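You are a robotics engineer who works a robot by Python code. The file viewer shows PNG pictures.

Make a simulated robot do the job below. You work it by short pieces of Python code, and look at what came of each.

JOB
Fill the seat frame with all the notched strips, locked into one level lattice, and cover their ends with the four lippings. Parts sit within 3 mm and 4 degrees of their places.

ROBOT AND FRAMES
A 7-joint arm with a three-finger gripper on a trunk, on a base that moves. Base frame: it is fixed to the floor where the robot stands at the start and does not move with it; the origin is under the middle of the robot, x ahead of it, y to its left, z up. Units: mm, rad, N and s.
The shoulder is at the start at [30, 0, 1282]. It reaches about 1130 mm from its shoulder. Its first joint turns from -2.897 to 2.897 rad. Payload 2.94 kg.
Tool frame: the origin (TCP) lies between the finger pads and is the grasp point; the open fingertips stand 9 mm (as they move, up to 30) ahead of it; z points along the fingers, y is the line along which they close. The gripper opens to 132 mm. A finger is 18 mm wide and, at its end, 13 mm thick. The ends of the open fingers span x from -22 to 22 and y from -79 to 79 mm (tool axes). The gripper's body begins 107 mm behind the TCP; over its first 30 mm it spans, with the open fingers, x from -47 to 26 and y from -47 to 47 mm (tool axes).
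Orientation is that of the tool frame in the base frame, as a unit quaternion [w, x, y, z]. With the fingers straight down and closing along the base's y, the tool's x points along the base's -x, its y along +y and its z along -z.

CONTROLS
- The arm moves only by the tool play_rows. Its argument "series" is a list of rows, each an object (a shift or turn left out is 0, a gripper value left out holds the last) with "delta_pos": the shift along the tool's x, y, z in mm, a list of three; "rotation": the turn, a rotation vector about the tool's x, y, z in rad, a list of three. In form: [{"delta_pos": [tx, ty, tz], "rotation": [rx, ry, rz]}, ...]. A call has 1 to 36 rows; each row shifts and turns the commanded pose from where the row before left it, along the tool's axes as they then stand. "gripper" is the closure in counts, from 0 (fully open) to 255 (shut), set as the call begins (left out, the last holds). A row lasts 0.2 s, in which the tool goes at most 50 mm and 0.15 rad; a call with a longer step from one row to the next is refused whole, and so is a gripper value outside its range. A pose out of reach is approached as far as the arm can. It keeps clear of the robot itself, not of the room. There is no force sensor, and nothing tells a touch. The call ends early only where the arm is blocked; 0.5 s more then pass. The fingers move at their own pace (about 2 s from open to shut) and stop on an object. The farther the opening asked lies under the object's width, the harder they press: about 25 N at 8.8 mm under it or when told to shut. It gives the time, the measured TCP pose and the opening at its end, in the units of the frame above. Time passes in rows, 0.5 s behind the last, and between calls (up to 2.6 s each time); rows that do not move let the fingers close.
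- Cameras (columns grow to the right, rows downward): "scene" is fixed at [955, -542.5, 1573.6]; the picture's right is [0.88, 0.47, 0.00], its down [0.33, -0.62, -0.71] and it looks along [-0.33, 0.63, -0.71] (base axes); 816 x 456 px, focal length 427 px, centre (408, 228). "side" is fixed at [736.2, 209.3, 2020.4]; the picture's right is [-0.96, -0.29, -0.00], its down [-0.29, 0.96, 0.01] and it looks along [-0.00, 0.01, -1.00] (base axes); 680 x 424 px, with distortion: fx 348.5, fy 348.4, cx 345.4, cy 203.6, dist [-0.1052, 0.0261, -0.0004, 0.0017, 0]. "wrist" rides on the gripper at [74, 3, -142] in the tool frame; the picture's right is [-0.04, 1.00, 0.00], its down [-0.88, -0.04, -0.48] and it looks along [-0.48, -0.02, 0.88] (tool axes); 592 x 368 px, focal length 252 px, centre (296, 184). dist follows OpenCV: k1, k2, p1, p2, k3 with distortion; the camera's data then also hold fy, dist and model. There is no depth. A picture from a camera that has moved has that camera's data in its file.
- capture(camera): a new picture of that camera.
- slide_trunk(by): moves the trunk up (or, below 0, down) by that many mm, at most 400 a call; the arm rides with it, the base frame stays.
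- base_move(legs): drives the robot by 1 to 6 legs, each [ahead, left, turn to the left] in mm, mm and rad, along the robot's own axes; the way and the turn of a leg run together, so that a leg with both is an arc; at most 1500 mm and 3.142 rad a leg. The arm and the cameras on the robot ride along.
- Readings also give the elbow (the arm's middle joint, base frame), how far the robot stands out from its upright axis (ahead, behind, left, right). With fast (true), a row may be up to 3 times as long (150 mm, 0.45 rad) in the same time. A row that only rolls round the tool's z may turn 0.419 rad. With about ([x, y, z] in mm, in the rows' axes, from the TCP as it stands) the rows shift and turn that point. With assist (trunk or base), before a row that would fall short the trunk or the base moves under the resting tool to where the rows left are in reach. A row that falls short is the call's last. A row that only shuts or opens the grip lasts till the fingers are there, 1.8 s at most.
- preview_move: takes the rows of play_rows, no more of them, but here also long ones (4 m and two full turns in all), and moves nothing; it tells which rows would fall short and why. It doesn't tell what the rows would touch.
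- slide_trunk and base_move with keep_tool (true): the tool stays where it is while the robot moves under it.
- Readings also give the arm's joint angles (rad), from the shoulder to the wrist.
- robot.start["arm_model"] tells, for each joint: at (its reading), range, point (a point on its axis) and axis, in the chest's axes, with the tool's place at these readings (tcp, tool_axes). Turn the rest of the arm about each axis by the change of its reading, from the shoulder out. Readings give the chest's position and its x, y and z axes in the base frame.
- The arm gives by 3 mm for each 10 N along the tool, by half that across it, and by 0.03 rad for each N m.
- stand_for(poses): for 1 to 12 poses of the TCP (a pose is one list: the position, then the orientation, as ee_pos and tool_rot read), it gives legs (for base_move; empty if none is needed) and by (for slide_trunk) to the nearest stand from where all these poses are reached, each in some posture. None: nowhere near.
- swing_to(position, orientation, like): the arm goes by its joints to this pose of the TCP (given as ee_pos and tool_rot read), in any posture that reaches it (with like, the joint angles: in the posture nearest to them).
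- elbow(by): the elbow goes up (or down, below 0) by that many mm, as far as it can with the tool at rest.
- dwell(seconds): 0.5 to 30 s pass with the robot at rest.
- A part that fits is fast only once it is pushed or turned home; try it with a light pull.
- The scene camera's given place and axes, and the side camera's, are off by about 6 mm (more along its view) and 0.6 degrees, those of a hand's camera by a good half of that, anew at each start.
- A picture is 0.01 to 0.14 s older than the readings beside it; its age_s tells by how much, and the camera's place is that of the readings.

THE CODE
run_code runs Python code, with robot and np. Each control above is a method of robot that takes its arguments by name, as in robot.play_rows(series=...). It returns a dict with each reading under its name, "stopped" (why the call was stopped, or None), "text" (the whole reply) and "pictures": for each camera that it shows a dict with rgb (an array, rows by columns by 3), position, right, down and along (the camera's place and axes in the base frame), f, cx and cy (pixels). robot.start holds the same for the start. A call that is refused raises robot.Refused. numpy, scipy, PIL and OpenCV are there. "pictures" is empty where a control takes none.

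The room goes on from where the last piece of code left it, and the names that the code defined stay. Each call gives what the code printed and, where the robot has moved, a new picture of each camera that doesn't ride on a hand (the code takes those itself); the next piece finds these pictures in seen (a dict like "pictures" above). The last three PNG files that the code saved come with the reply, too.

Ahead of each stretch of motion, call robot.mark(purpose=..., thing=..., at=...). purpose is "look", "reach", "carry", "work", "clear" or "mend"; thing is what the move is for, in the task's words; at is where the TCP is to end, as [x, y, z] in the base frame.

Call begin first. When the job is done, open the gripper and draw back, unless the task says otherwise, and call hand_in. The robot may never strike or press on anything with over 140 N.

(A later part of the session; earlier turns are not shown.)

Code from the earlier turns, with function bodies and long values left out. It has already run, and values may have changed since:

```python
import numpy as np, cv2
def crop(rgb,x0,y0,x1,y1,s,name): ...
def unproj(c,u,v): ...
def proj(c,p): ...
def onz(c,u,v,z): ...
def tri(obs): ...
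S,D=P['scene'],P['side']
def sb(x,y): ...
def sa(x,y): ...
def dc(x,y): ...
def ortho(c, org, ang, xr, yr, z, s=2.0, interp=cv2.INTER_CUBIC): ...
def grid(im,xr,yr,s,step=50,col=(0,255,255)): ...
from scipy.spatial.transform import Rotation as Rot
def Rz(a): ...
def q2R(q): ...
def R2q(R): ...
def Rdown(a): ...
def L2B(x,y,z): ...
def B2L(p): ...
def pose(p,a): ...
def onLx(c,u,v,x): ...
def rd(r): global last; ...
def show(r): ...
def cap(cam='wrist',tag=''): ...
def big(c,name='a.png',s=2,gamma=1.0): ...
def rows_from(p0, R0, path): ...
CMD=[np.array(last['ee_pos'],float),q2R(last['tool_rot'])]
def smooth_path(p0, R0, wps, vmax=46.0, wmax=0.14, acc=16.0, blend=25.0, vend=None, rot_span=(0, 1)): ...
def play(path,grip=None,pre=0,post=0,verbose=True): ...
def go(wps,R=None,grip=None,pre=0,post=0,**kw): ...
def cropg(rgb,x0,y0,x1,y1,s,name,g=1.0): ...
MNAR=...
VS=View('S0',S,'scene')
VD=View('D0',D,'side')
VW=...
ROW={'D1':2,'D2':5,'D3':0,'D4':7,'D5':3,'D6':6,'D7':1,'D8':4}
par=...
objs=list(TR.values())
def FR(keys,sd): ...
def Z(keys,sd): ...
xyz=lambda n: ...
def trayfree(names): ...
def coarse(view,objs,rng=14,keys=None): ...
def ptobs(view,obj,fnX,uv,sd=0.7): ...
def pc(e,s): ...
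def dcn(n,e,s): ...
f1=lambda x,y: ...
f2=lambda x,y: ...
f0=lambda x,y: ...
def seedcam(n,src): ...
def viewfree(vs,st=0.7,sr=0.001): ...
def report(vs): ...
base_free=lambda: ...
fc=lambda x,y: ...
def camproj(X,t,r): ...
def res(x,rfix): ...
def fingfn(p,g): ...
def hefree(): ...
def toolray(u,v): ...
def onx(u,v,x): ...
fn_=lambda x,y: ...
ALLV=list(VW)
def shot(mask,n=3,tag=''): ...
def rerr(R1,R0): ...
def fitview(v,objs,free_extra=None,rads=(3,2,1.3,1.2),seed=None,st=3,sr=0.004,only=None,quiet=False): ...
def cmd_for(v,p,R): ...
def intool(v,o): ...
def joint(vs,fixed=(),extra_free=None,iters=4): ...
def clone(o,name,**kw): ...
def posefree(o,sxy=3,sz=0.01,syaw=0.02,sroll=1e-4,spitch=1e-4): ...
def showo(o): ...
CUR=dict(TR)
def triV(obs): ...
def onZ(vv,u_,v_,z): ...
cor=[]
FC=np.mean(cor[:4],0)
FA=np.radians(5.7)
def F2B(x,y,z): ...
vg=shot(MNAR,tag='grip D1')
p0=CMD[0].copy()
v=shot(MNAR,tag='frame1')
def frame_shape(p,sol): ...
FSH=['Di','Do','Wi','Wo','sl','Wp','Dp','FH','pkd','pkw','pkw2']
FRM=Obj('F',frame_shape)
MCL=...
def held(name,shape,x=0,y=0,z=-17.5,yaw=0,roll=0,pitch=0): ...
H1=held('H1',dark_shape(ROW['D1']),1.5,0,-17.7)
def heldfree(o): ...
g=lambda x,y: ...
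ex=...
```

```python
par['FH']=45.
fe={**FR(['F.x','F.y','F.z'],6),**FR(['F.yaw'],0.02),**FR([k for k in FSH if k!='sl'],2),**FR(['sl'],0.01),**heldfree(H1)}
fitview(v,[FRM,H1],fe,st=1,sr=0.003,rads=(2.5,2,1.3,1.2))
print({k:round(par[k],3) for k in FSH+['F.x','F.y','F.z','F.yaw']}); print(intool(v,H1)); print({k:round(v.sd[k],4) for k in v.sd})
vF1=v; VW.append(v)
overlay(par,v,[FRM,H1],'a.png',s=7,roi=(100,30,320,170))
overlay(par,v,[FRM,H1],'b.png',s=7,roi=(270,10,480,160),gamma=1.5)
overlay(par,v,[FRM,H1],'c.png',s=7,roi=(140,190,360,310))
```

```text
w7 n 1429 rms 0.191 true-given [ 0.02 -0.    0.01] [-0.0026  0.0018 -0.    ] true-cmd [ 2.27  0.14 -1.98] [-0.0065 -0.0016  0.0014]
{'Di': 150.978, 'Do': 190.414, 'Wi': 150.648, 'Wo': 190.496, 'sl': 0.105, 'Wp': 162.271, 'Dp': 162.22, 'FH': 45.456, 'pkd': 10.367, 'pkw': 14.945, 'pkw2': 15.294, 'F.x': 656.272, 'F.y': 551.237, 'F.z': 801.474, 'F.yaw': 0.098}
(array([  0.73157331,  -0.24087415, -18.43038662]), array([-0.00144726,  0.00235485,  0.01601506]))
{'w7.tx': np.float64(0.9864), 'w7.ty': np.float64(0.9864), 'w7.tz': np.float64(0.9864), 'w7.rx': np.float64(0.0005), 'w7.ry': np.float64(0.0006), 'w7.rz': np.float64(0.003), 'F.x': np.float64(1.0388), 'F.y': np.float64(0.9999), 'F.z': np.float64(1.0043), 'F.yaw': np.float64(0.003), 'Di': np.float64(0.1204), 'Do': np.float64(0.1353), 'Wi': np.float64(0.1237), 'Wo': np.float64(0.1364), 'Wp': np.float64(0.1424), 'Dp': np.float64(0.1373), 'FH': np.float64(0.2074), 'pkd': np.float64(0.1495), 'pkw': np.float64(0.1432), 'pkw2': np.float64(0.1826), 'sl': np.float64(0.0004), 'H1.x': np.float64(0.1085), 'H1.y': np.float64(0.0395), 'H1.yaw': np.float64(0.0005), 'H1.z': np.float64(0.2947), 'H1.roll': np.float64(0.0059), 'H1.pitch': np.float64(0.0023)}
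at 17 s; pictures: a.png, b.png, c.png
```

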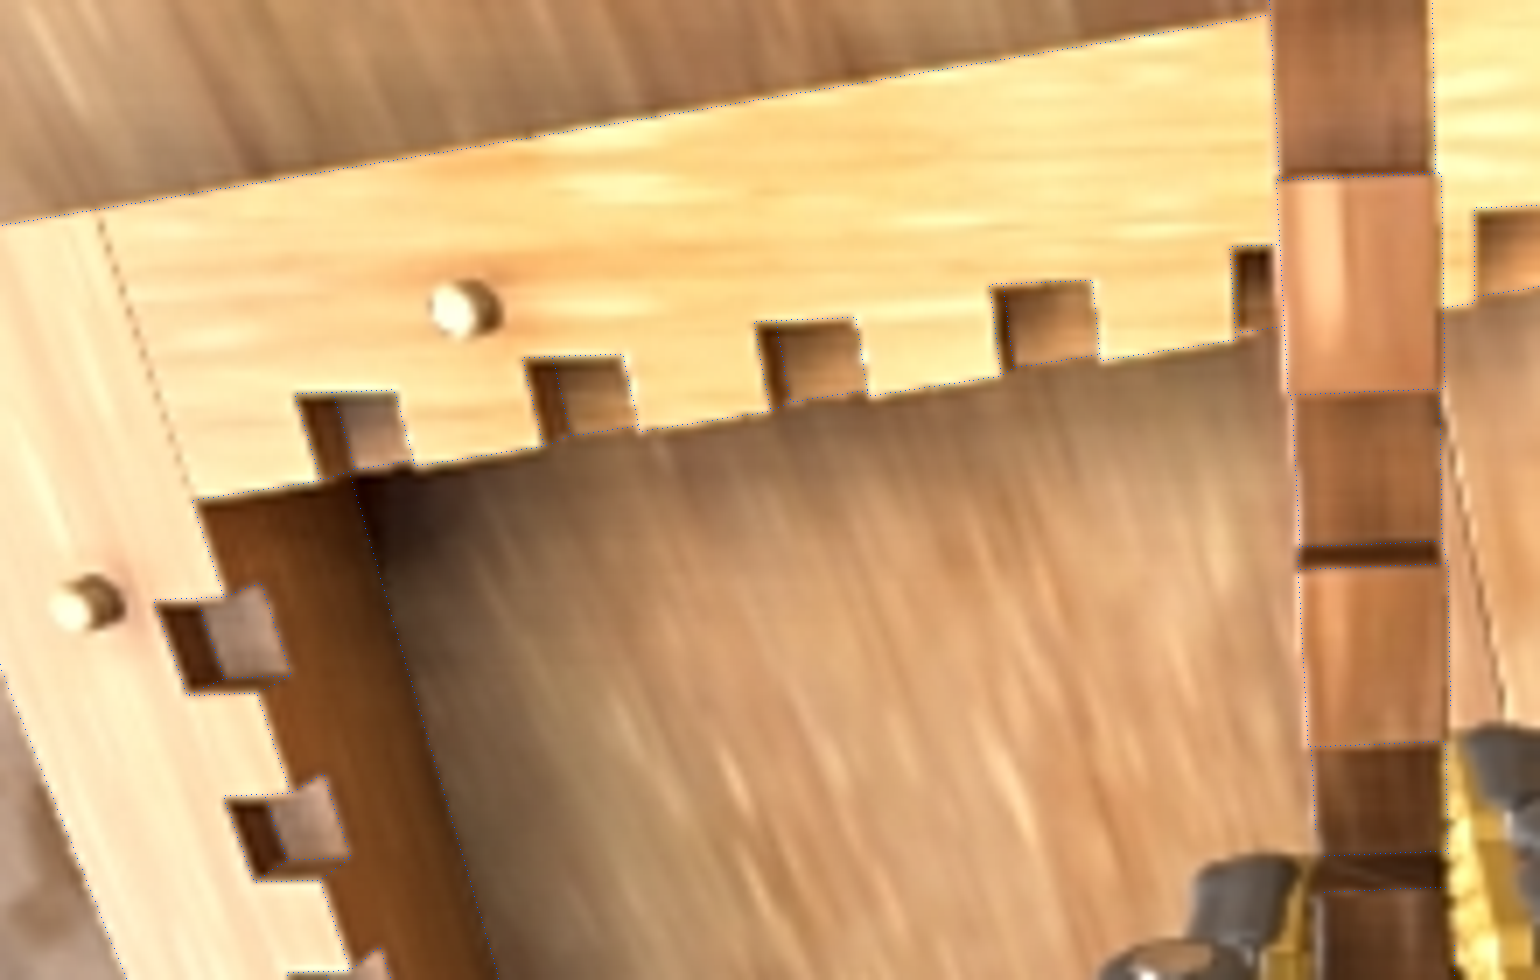

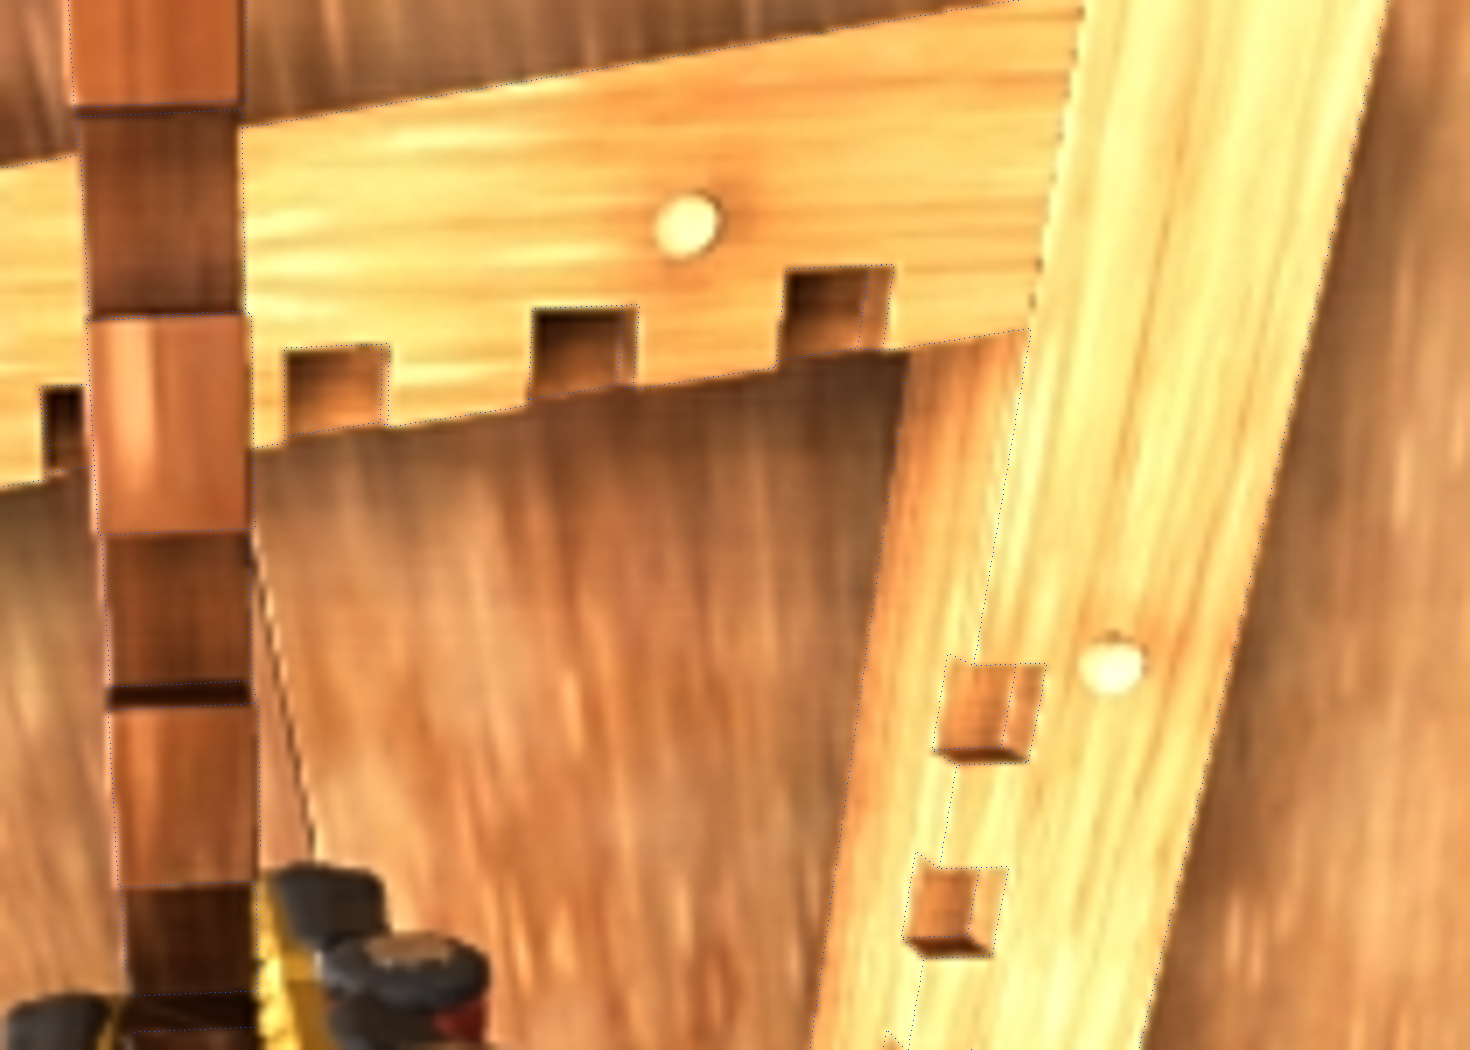

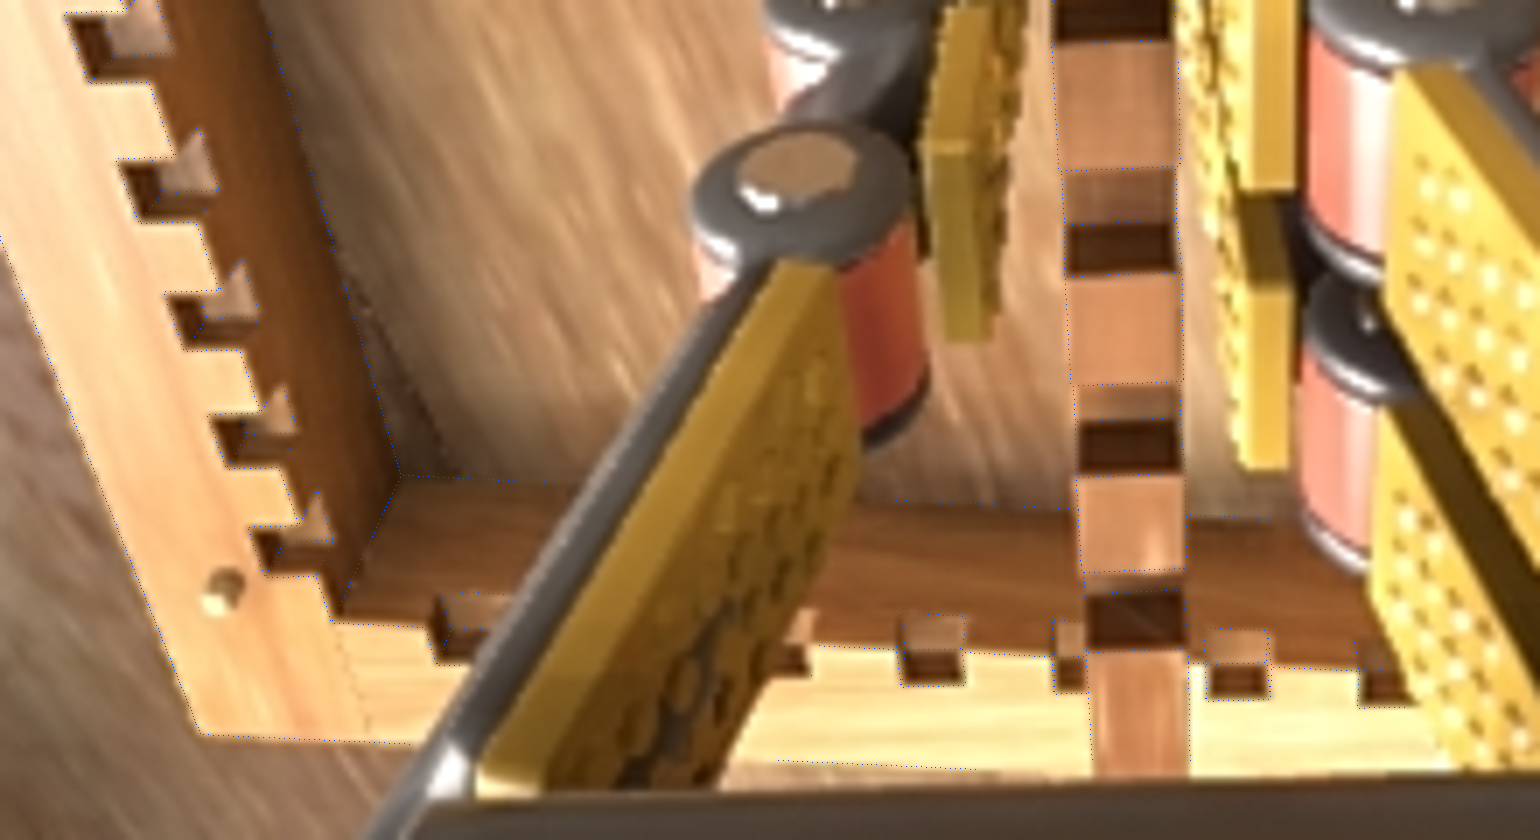

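```python
v2=shot(MCL); fitview(v2,[FRM,H1],heldfree(H1),seed=vF1,rads=(1.3,1.2)); print(intool(v2,H1)); ALLV.pop()
def slot(kind,k,dz=0.,flip=False):
    t,R=FRM.pose(Dflt(par))
    if kind=='D': return t+R@np.array([K8[k]*par['pp'],0,dz]),R@Rz(-np.pi/2)
    return t+R@np.array([0,K8[k]*par['dp'],dz]),R@Rz(np.pi if flip else 0)
FL=np.diag([1.,-1,-1])
def tool_for(H,t,R,useroll=0.0):
    p=Dflt(par); th,Rh=H.local(p); n=H.name
    Rh=Rz(p[n+'.yaw'])@rv2R([p[n+'.roll']*useroll,p[n+'.pitch'],0])
    Rf=R@Rh.T; return t-Rf@th,Rf@FL
def place_err(v,H,t,R,L=165):
    a,B=H.pose(Dflt(par),v); d=R.T@(a-t); e=Rot.from_matrix(R.T@B).as_rotvec()
    print('  strip vs slot: along %.2f across %.2f up %.2f | ends across %.2f %.2f | ends up %.2f %.2f | yaw %.4f pitch %.4f roll %.4f'%(d[0],d[1],d[2],d[1]+L*e[2],d[1]-L*e[2],d[2]-L*e[1],d[2]+L*e[1],e[2],e[1],e[0])); return d,e
k=ROW['D1']
p_,R_=cmd_for(vF1,*tool_for(H1,*slot('D',k,30)))
go([p_+[0,0,25],p_],R_,acc=10,vend=7,blend=25)
v=shot(MCL); fitview(v,[FRM,H1],heldfree(H1),seed=vF1,rads=(4,3,2,1.3,1.2)); print(intool(v,H1)); place_err(v,H1,*slot('D',k))
overlay(par,v,[FRM,H1],'a.png')
```

```text
w8 n 1407 rms 0.189 true-given [-0.02 -0.    0.02] [-0.0027  0.0017  0.    ] true-cmd [ 2.23  0.15 -1.98] [-0.0065 -0.0017  0.0014]
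(array([  0.73005665,  -0.23636058, -18.43833647]), array([-0.00154325,  0.00242434,  0.01525339]))
rows 8 t 19.6 stopped None pos [601.9, 547.7, 852.0] err [0.1 0.9 0.1] rot err [-0.0026 -0.0027  0.0042] gap 13.9
w9 n 1647 rms 0.215 true-given [-0.38  2.31 -0.41] [ 0.001   0.0015 -0.0009] true-cmd [ 1.13  3.28 -0.47] [-0.0022 -0.005   0.0024]
(array([  0.67183086,  -0.22002539, -18.57717772]), array([-0.00152154,  0.0033765 ,  0.01627699]))
  strip vs slot: along -3.36 across -0.74 up 31.37 | ends across -0.59 -0.90 | ends up 30.57 32.18 | yaw 0.0010 pitch 0.0049 roll 0.0201
at 20 s; pictures: scene, side, a.png
```

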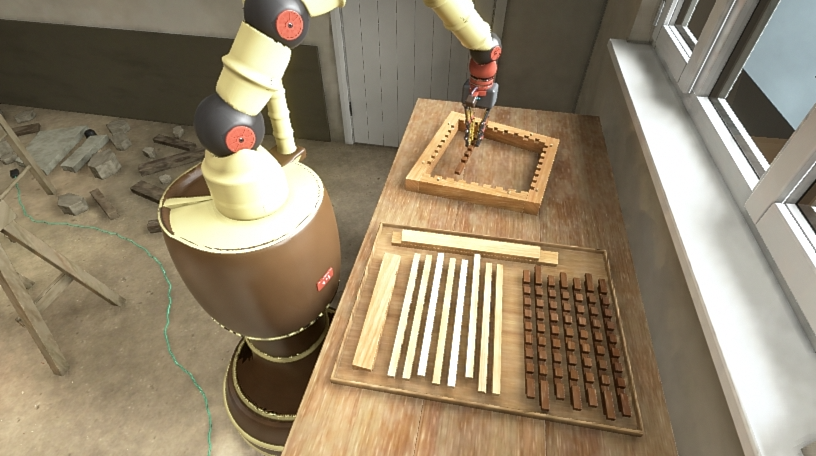

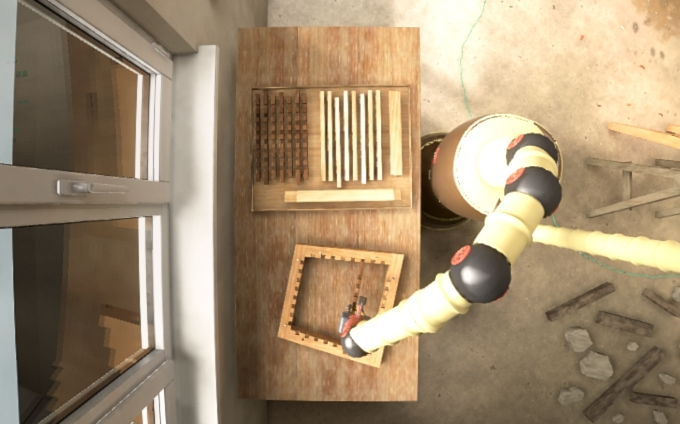

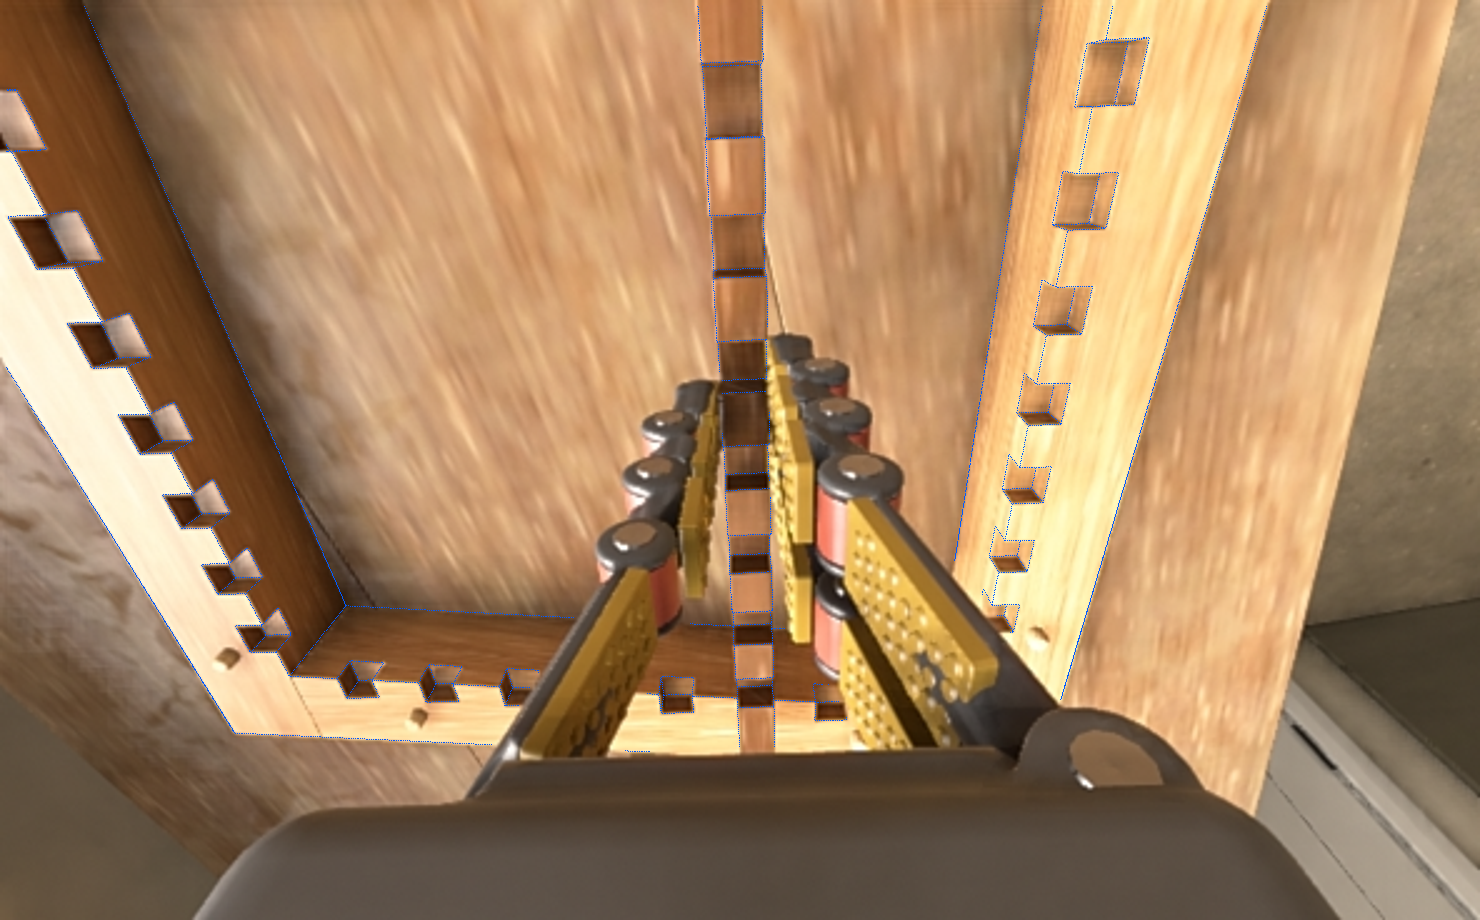

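```python
VW.append(v)
for u in (VS,VD):
    u.G=measure(Dflt(par),u,objs,rad=1.2,clear=2.0)
    for rad in (2.0,): u.G+=measure(Dflt(par),u,[FRM],rad=rad,clear=2.0)
def framefree(): return {**FR(['F.x','F.y','F.z'],6),**FR(['F.yaw'],0.02),**FR([k for k in FSH if k!='sl'],2),**FR(['sl'],0.01)}
fe={**framefree(),**heldfree(H1)}
for n in ('D2','P8'): fe.update(posefree(CUR[n],3,0.01,0.02))
for n in ('D2','P8'):
    for a in ('z','roll','pitch'): par[n+'a.'+a]=0.; fe.pop(n+'a.'+a)
sd=joint(VW,[VS,VD],fe)
print({k:round(par[k],3) for k in FSH+['F.x','F.y','F.z','F.yaw']}); print(intool(v,H1)); place_err(v,H1,*slot('D',k))
p_,R_=cmd_for(v,*tool_for(H1,*slot('D',k,22.5))); print(p_-CMD[0],rerr(R_,CMD[1]))
go([p_],R_,acc=4)
vp=v; v=shot(MCL); fitview(v,[FRM,H1],heldfree(H1),seed=vp,rads=(3,2,1.3,1.2)); print(intool(v,H1)); place_err(v,H1,*slot('D',k)); print(last['joint angles'],vp.rd['joint angles'])
```

```text
24363 0.14773442291871872
he [ 3.38 -1.77 -5.15] [-0.0008  0.0002 -0.0043] ztray 784.04 f 0.0 k1 0.0
  w0 [ 0.7 -0.7 -0.3] [-0.0002  0.0006 -0.001 ]
  w1 [-0.7  0.4 -1. ] [-0.0011 -0.0015 -0.0011]
  w2 [ 0.6 -0.4  1.4] [-0.0003 -0.0018 -0.0007]
  w3 [ 0.8 -0.2 -0.2] [ 0.0003 -0.0003  0.0004]
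  w4 [-0.2  0.2 -0.3] [-0.0014  0.0009 -0.0005]
  w5 [-0.   0.5 -0.8] [-0.0013 -0.0009  0.0003]
  w7 [-0.6 -0.6  0.8] [-0.0013  0.002   0.0006]
  w9 [-0.2  1.6  0.6] [0.0014 0.0007 0.0001]
  scene [  0.1   3.6 -10.5] [ 0.0081 -0.0032  0.0037]
  side [-2.6 -7.6 -0.3] [-0.0053 -0.0015  0.0056]
{'w': 13.81, 'pw': 13.69, 'h': 19.72, 'dhn': 10.05, 'dnw': 15.13, 'de': 12.61, 'dht': 9.77, 'dp': 32.06, 'dL0': 347.82, 'dLs': 7.37, 'pL': 321.71, 'phn': 9.46, 'pnw': 15.09, 'pe': 12.09, 'pht': 9.44, 'pp': 35.01, 'poff': -0.03}
{'Di': 150.748, 'Do': 189.95, 'Wi': 150.342, 'Wo': 190.078, 'sl': 0.105, 'Wp': 161.921, 'Dp': 161.82, 'FH': 45.345, 'pkd': 10.198, 'pkw': 14.951, 'pkw2': 15.089, 'F.x': 655.828, 'F.y': 550.364, 'F.z': 802.496, 'F.yaw': 0.098}
(array([  0.72245843,  -0.25928962, -18.3963542 ]), array([-0.00208159,  0.0017999 ,  0.01662812]))
  strip vs slot: along -3.31 across -0.76 up 31.52 | ends across -0.56 -0.95 | ends up 30.96 32.07 | yaw 0.0012 pitch 0.0034 roll 0.0208
[ 1.14722043 -3.14751668 -9.01867867] [-0.00373841  0.00384523 -0.00117985]
rows 3 t 20.7 stopped None pos [602.5, 545.7, 842.8] err [-0.4  2.1 -0.1] rot err [-0.0034  0.0003 -0.0002] gap 13.9
w10 n 1617 rms 0.176 true-given [ 0.03  2.14 -0.07] [ 0.0004  0.0035 -0.0045] true-cmd [0.19 2.51 1.38] [-0.0038 -0.0005 -0.0041]
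(array([  0.69318916,  -0.26113701, -18.43892716]), array([-0.00206013,  0.00199748,  0.01780483]))
  strip vs slot: along -0.18 across -0.73 up 23.32 | ends across -1.94 0.49 | ends up 23.50 23.14 | yaw -0.0074 pitch -0.0011 roll 0.0128
[-1.098, 0.661, 0.361, 1.333, 0.003, 0.782, -0.565] [-1.103, 0.654, 0.356, 1.333, -0.002, 0.789, -0.562]
at 21 s; pictures: scene, side
```

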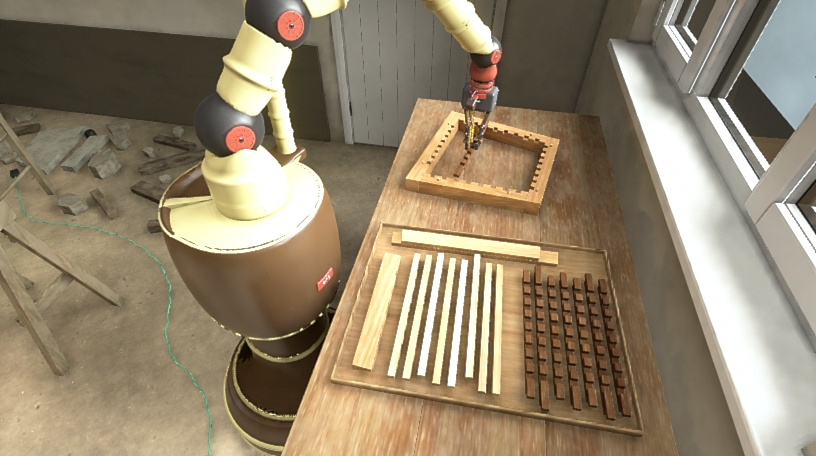

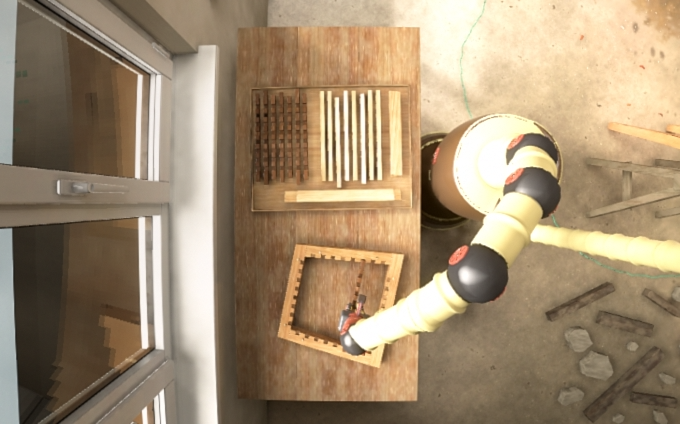

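```python
def correct(v,H,t,R,dz,tilt=False):
    # new command: shift and yaw so that the held part comes to (t,R) raised by dz
    d,e=place_err(v,H,t,R)
    dp=R@(np.array([0,0,dz])-d); ew=R@e
    dR=rv2R([0,0,-ew[2]]) if not tilt else rv2R(-(R@np.array([0,e[1],e[2]])))
    return v.cmd[0]+dp,dR@v.cmd[1]
def look(H,objs,mask=None,seed=None,rads=(3,2,1.3,1.2),hf=True,fe=None):
    vp=seed or ALLV[-1]; v=shot(MCL if mask is None else mask)
    f={**(heldfree(H) if (H is not None and hf) else {}),**(fe or {})}
    fitview(v,objs+([H] if H is not None else []),f,seed=vp,rads=rads)
    if H is not None: a,e=intool(v,H); print('  in hand',a.round(2),e.round(4),'q',last['joint angles'])
    return v
p_,R_=correct(v,H1,*slot('D',k),13.0); print(p_-CMD[0])
go([np.r_[p_[:2],CMD[0][2]-2],p_],R_,acc=3,blend=1,rot_span=(0,0.4))
v=look(H1,[FRM]); place_err(v,H1,*slot('D',k))
overlay(par,v,[FRM,H1],'a.png')
```

```text
strip vs slot: along -0.18 across -0.73 up 23.32 | ends across -1.94 0.49 | ends up 23.50 23.14 | yaw -0.0074 pitch -0.0011 roll 0.0128
[  0.73946001  -0.10632278 -10.32154864]
rows 3 t 21.8 stopped None pos [602.4, 546.3, 832.5] err [-1.3  2.8 -0.1] rot err [-0.0019 -0.001   0.0009] gap 13.9
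w11 n 1612 rms 0.193 true-given [-1.55  0.44 -1.44] [-0.0005  0.0001  0.0003] true-cmd [-0.33  1.57  0.98] [-0.0026 -0.0026  0.0017]
  in hand [  0.66  -0.28 -18.47] [-0.0021  0.0002  0.0163] q [-1.098, 0.674, 0.368, 1.328, 0.003, 0.768, -0.576]
  strip vs slot: along 0.85 across -0.58 up 12.56 | ends across 0.37 -1.53 | ends up 12.86 12.26 | yaw 0.0058 pitch -0.0018 roll 0.0135
at 22 s; pictures: scene, side, a.png
```

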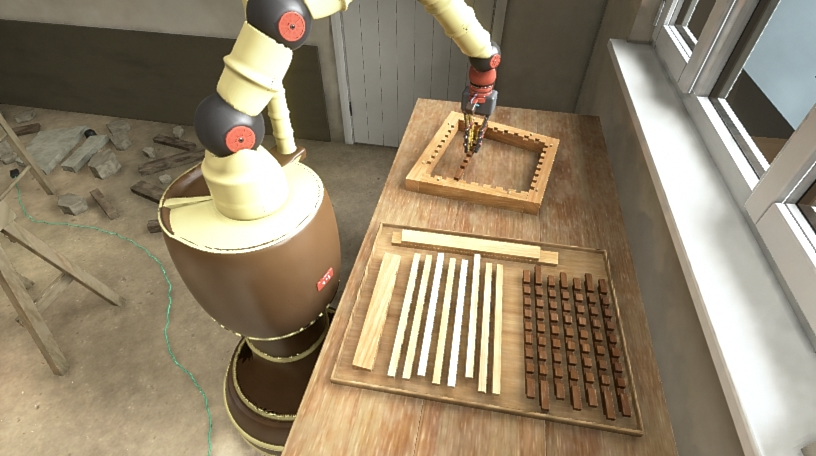

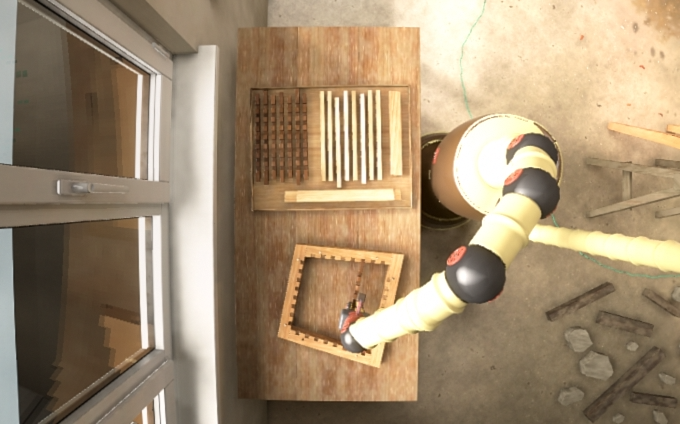

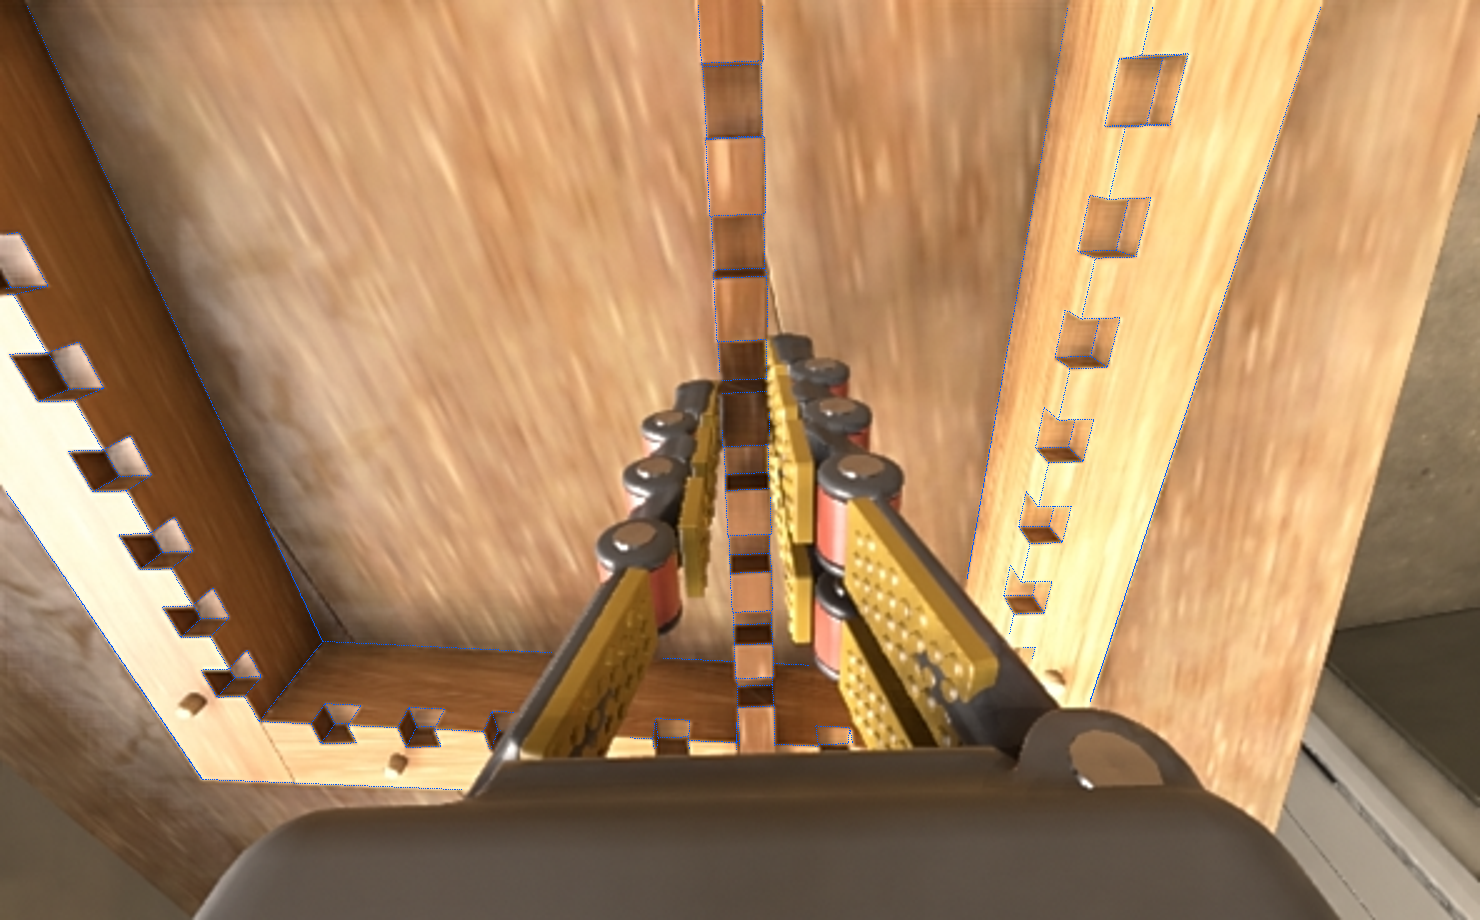

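```python
r=rd(robot.dwell(seconds=1.0)); print(r['t'],r['ee_pos'],r['tool_rot'])
v=look(H1,[FRM],rads=(2,1.3,1.2)); place_err(v,H1,*slot('D',k)); print(v.c['age_s'])
```

```text
22.8 [602.4, 546.3, 832.4] [0.002, 0.743, -0.669, -0.001]
w12 n 1598 rms 0.178 true-given [-1.4   0.39 -1.44] [-0.0003  0.0003 -0.0003] true-cmd [-0.17  1.58  0.87] [-0.0027 -0.0024  0.001 ]
  in hand [  0.66  -0.28 -18.46] [-0.0021  0.0002  0.0157] q [-1.098, 0.674, 0.367, 1.328, 0.003, 0.768, -0.576]
  strip vs slot: along 0.84 across -0.43 up 12.46 | ends across 0.41 -1.27 | ends up 12.77 12.16 | yaw 0.0051 pitch -0.0019 roll 0.0127
0.083
at 23 s; pictures: scene, side
```

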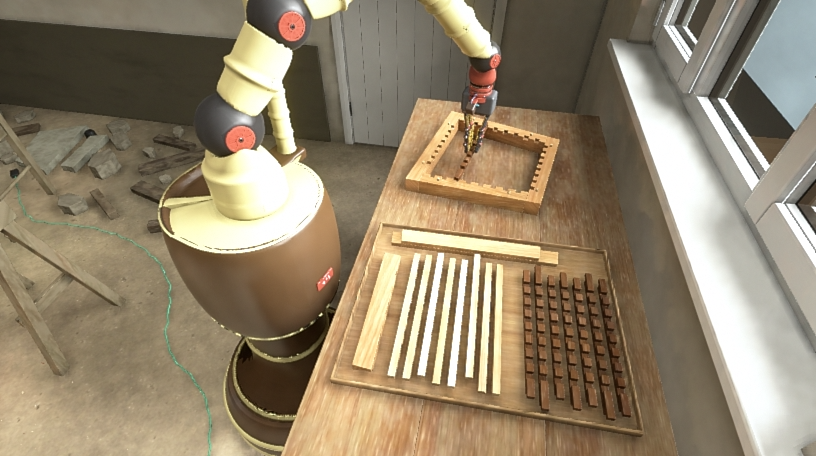

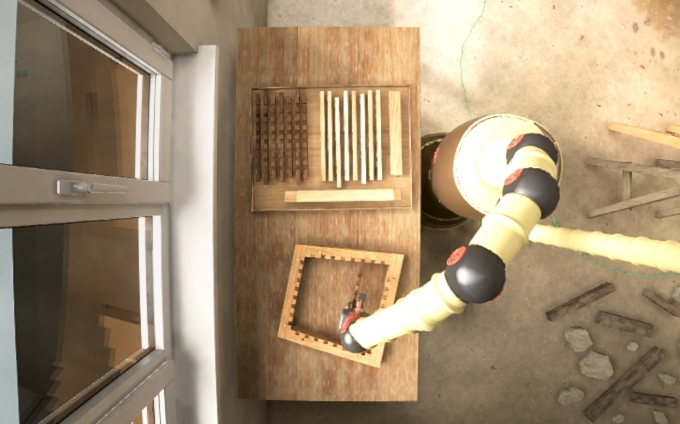

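```python
p_,R_=correct(v,H1,*slot('D',k),11.0); print(p_-CMD[0])
play([(CMD[0]+(p_-CMD[0])*s,CMD[1]@rv2R(Rot.from_matrix(CMD[1].T@R_).as_rotvec()*s)) for s in (0.5,1.0)])
v=look(H1,[FRM],rads=(2,1.3,1.2)); place_err(v,H1,*slot('D',k))
```

```text
strip vs slot: along 0.84 across -0.43 up 12.46 | ends across 0.41 -1.27 | ends up 12.77 12.16 | yaw 0.0051 pitch -0.0019 roll 0.0127
[ 0.34274014  0.88009869 -1.46277379]
rows 2 t 23.8 stopped None pos [603.2, 544.8, 830.7] err [-0.8  0.4 -0.4] rot err [-0.0034  0.0003 -0.004 ] gap 13.9
w13 n 1601 rms 0.193 true-given [-1.44 -0.   -1.55] [0.0007 0.0005 0.007 ] true-cmd [-0.31  1.24  0.71] [-0.0032 -0.0019  0.0054]
  in hand [  0.66  -0.29 -18.46] [-0.0022  0.0001  0.017 ] q [-1.098, 0.681, 0.367, 1.323, 0.003, 0.77, -0.567]
  strip vs slot: along 0.34 across -0.19 up 10.85 | ends across 0.52 -0.90 | ends up 11.25 10.45 | yaw 0.0043 pitch -0.0024 roll 0.0135
at 24 s; pictures: scene, side
```

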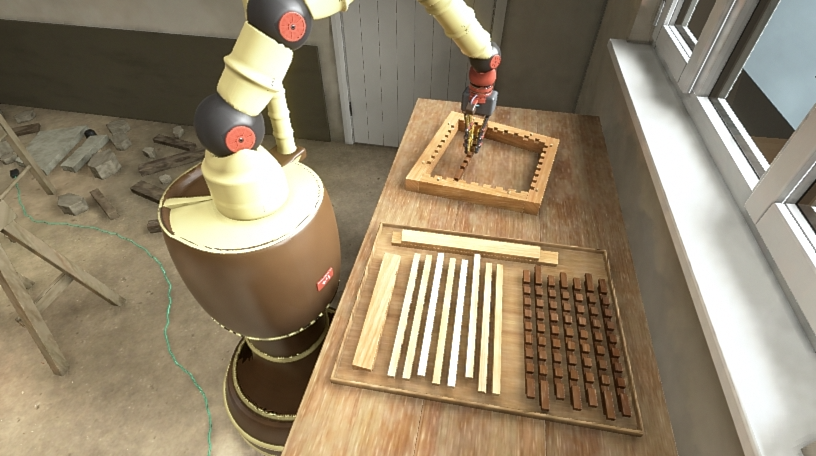

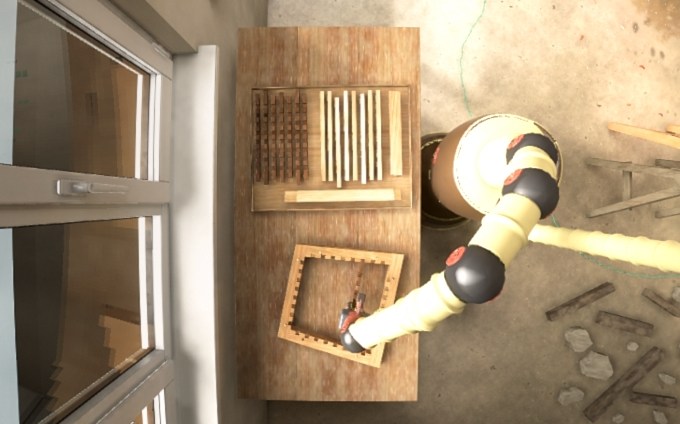

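```python
print(v.c['age_s'])
v=look(H1,[FRM],rads=(2,1.3,1.2)); place_err(v,H1,*slot('D',k)); print(v.c['age_s'])
r=rd(robot.dwell(seconds=0.5)); print(r['t'],r['ee_pos'],r['tool_rot'])
v=look(H1,[FRM],rads=(2,1.3,1.2)); place_err(v,H1,*slot('D',k)); print(v.c['age_s'])
```

```text
0.097
w14 n 1603 rms 0.194 true-given [-1.44  0.   -1.55] [0.0006 0.0005 0.007 ] true-cmd [-0.31  1.24  0.71] [-0.0033 -0.0019  0.0054]
  in hand [  0.66  -0.29 -18.43] [-0.002  -0.0003  0.0155] q [-1.098, 0.681, 0.367, 1.323, 0.003, 0.77, -0.567]
  strip vs slot: along 0.34 across -0.19 up 10.88 | ends across 0.55 -0.92 | ends up 11.36 10.41 | yaw 0.0044 pitch -0.0029 roll 0.0119
0.097
24.3 [603.2, 544.9, 830.7] [0.003, 0.74, -0.673, -0.001]
w15 n 1622 rms 0.189 true-given [-1.44  0.35 -1.68] [-0.0004  0.0007 -0.0004] true-cmd [-0.33  1.68  0.67] [-0.0044 -0.0015 -0.0021]
  in hand [  0.68  -0.28 -18.4 ] [-0.002  -0.0003  0.0148] q [-1.098, 0.681, 0.367, 1.323, 0.003, 0.771, -0.567]
  strip vs slot: along -0.06 across -0.17 up 10.87 | ends across -0.68 0.33 | ends up 11.53 10.21 | yaw -0.0031 pitch -0.0040 roll 0.0107
0.105
at 24 s; pictures: scene, side
```

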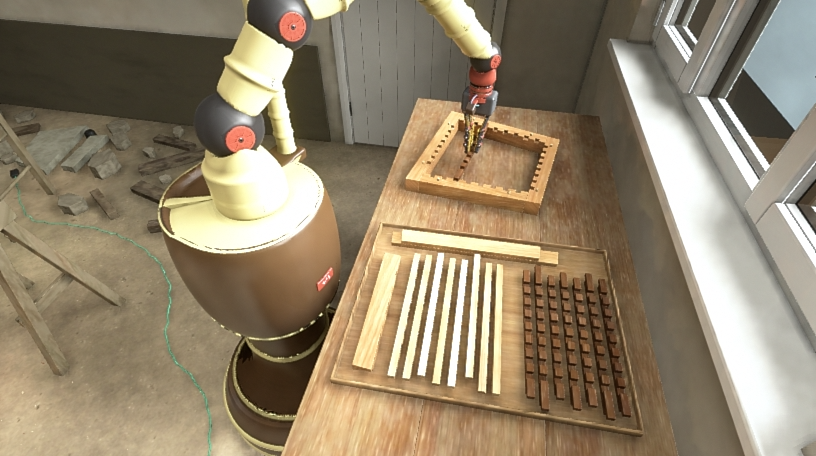

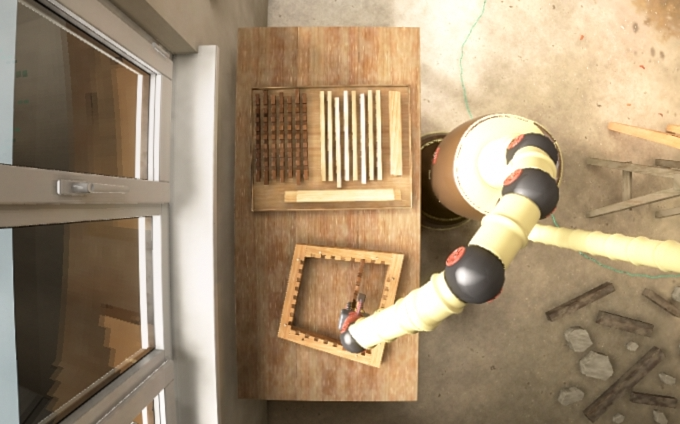

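```python
p_,R_=correct(v,H1,*slot('D',k),5.0); print(p_-CMD[0])
R_=Rz(0.0012)@CMD[1]
play([(CMD[0]+(p_-CMD[0])*s,R_) for s in (0.25,0.6,1.0)],post=1)
v=look(H1,[FRM],rads=(3,2,1.3,1.2)); place_err(v,H1,*slot('D',k))
```

```text
strip vs slot: along -0.06 across -0.17 up 10.87 | ends across -0.68 0.33 | ends up 11.53 10.21 | yaw -0.0031 pitch -0.0040 roll 0.0107
[ 0.17761549 -0.03979863 -5.86758489]
rows 4 t 25.1 stopped None pos [602.4, 545.6, 825.6] err [-1.8  1.3  0.4] rot err [-0.0034  0.0003 -0.0052] gap 13.9
w16 n 1471 rms 0.226 true-given [0.28 0.39 1.17] [-0.0013  0.0012  0.0009] true-cmd [-0.87  1.16  1.44] [-0.006  -0.0012 -0.0031]
  in hand [  0.67  -0.28 -18.4 ] [-0.0008 -0.      0.0197] q [-1.098, 0.686, 0.37, 1.323, 0.003, 0.763, -0.565]
  strip vs slot: along 0.48 across -0.60 up 5.78 | ends across -0.86 -0.33 | ends up 6.65 4.90 | yaw -0.0016 pitch -0.0053 roll 0.0153
at 25 s; pictures: scene, side
```

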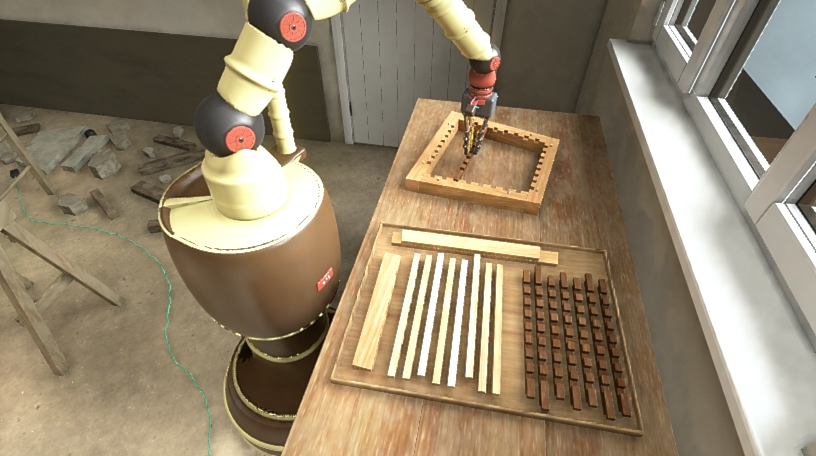

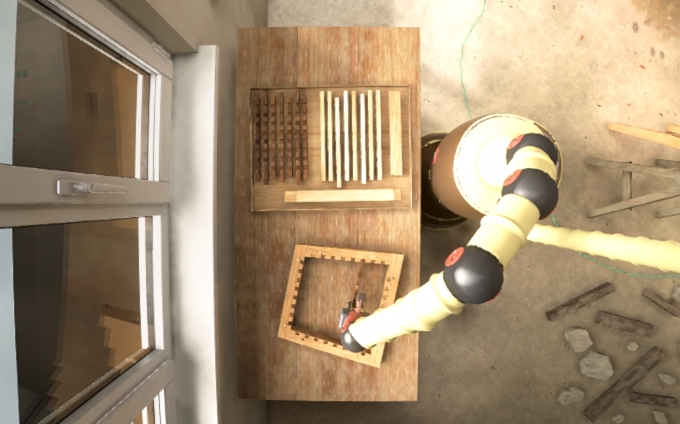

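```python
p_,R_=correct(v,H1,*slot('D',k),-3.5); print(p_-CMD[0])
play([(CMD[0]+(p_-CMD[0])*s,CMD[1]) for s in (0.35,0.7,1.0)],post=1)
v=look(H1,[FRM],rads=(3,2,1.3,1.2)); place_err(v,H1,*slot('D',k))
overlay(par,v,[FRM,H1],'a.png')
```

```text
strip vs slot: along 0.48 across -0.60 up 5.78 | ends across -0.86 -0.33 | ends up 6.65 4.90 | yaw -0.0016 pitch -0.0053 roll 0.0153
[ 0.54826083  0.53768342 -9.27581383]
rows 4 t 26.0 stopped None pos [604.4, 545.8, 820.1] err [-0.3  0.9  4.2] rot err [-0.0021  0.0018 -0.0037] gap 13.9
w17 n 1571 rms 0.193 true-given [ 0.81  0.1  -0.81] [0.0009 0.0008 0.    ] true-cmd [-0.84  1.02  4.55] [-0.0011  0.0003 -0.0032]
  in hand [  0.74  -0.27 -18.32] [-0.0017  0.002   0.0165] q [-1.096, 0.698, 0.372, 1.314, 0.009, 0.756, -0.572]
  strip vs slot: along 0.11 across 0.01 up -0.32 | ends across -0.42 0.44 | ends up -0.61 -0.03 | yaw -0.0026 pitch 0.0017 roll 0.0110
at 26 s; pictures: scene, side, a.png
```

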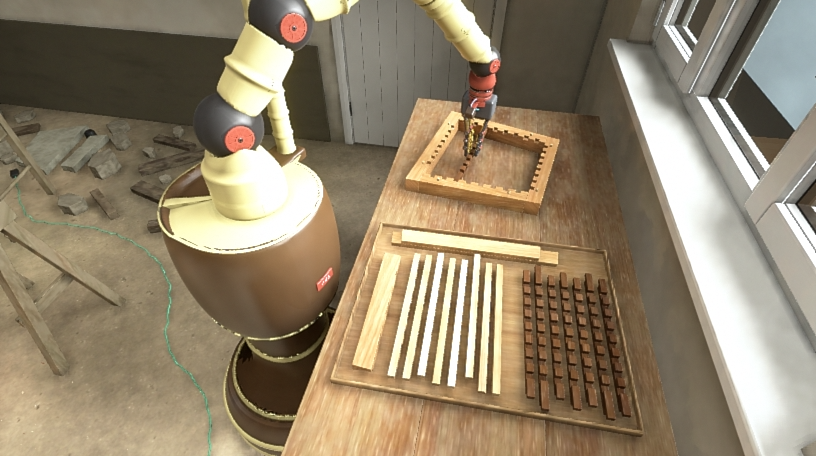

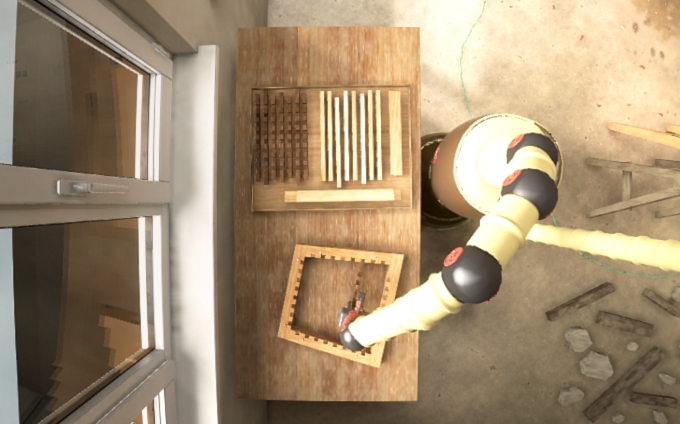

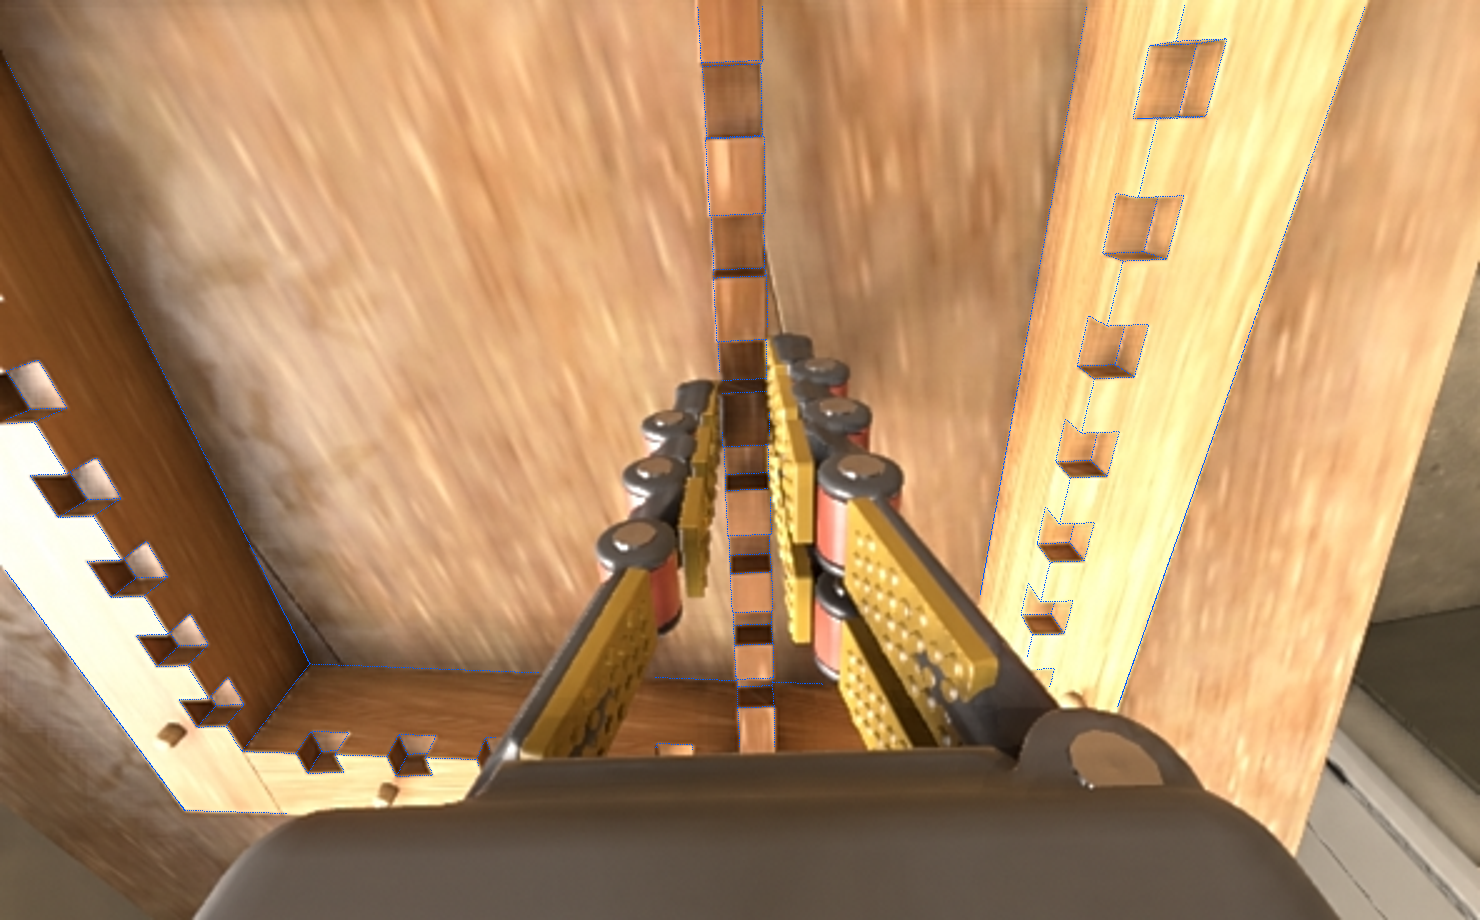

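```python
robot.mark(purpose='work',thing='dark notched strip',at=[float(a) for a in CMD[0]+[0,0,6]])
p0=CMD[0].copy()
play([(p0+[0,0,dz],CMD[1]) for dz in (-3.5,-3.5,1.5,6.5)],post=1)
v=look(H1,[FRM],rads=(3,2,1.3,1.2)); place_err(v,H1,*slot('D',k))
```

```text
rows 5 t 27.4 stopped None pos [603.5, 546.6, 824.1] err [-1.2  1.7  1.7] rot err [-0.0049  0.0017 -0.0023] gap 13.9
w18 n 1576 rms 0.196 true-given [-0.73  0.51  0.01] [-0.0001 -0.0004  0.0011] true-cmd [-0.92  1.8   0.54] [-0.0051 -0.0005 -0.0035]
  in hand [  0.74  -0.27 -18.35] [-0.0009  0.003   0.0181] q [-1.098, 0.693, 0.37, 1.316, 0.005, 0.761, -0.569]
  strip vs slot: along -0.59 across 0.01 up 2.14 | ends across -0.34 0.36 | ends up 2.36 1.93 | yaw -0.0021 pitch -0.0013 roll 0.0130
at 27 s; pictures: scene, side
```

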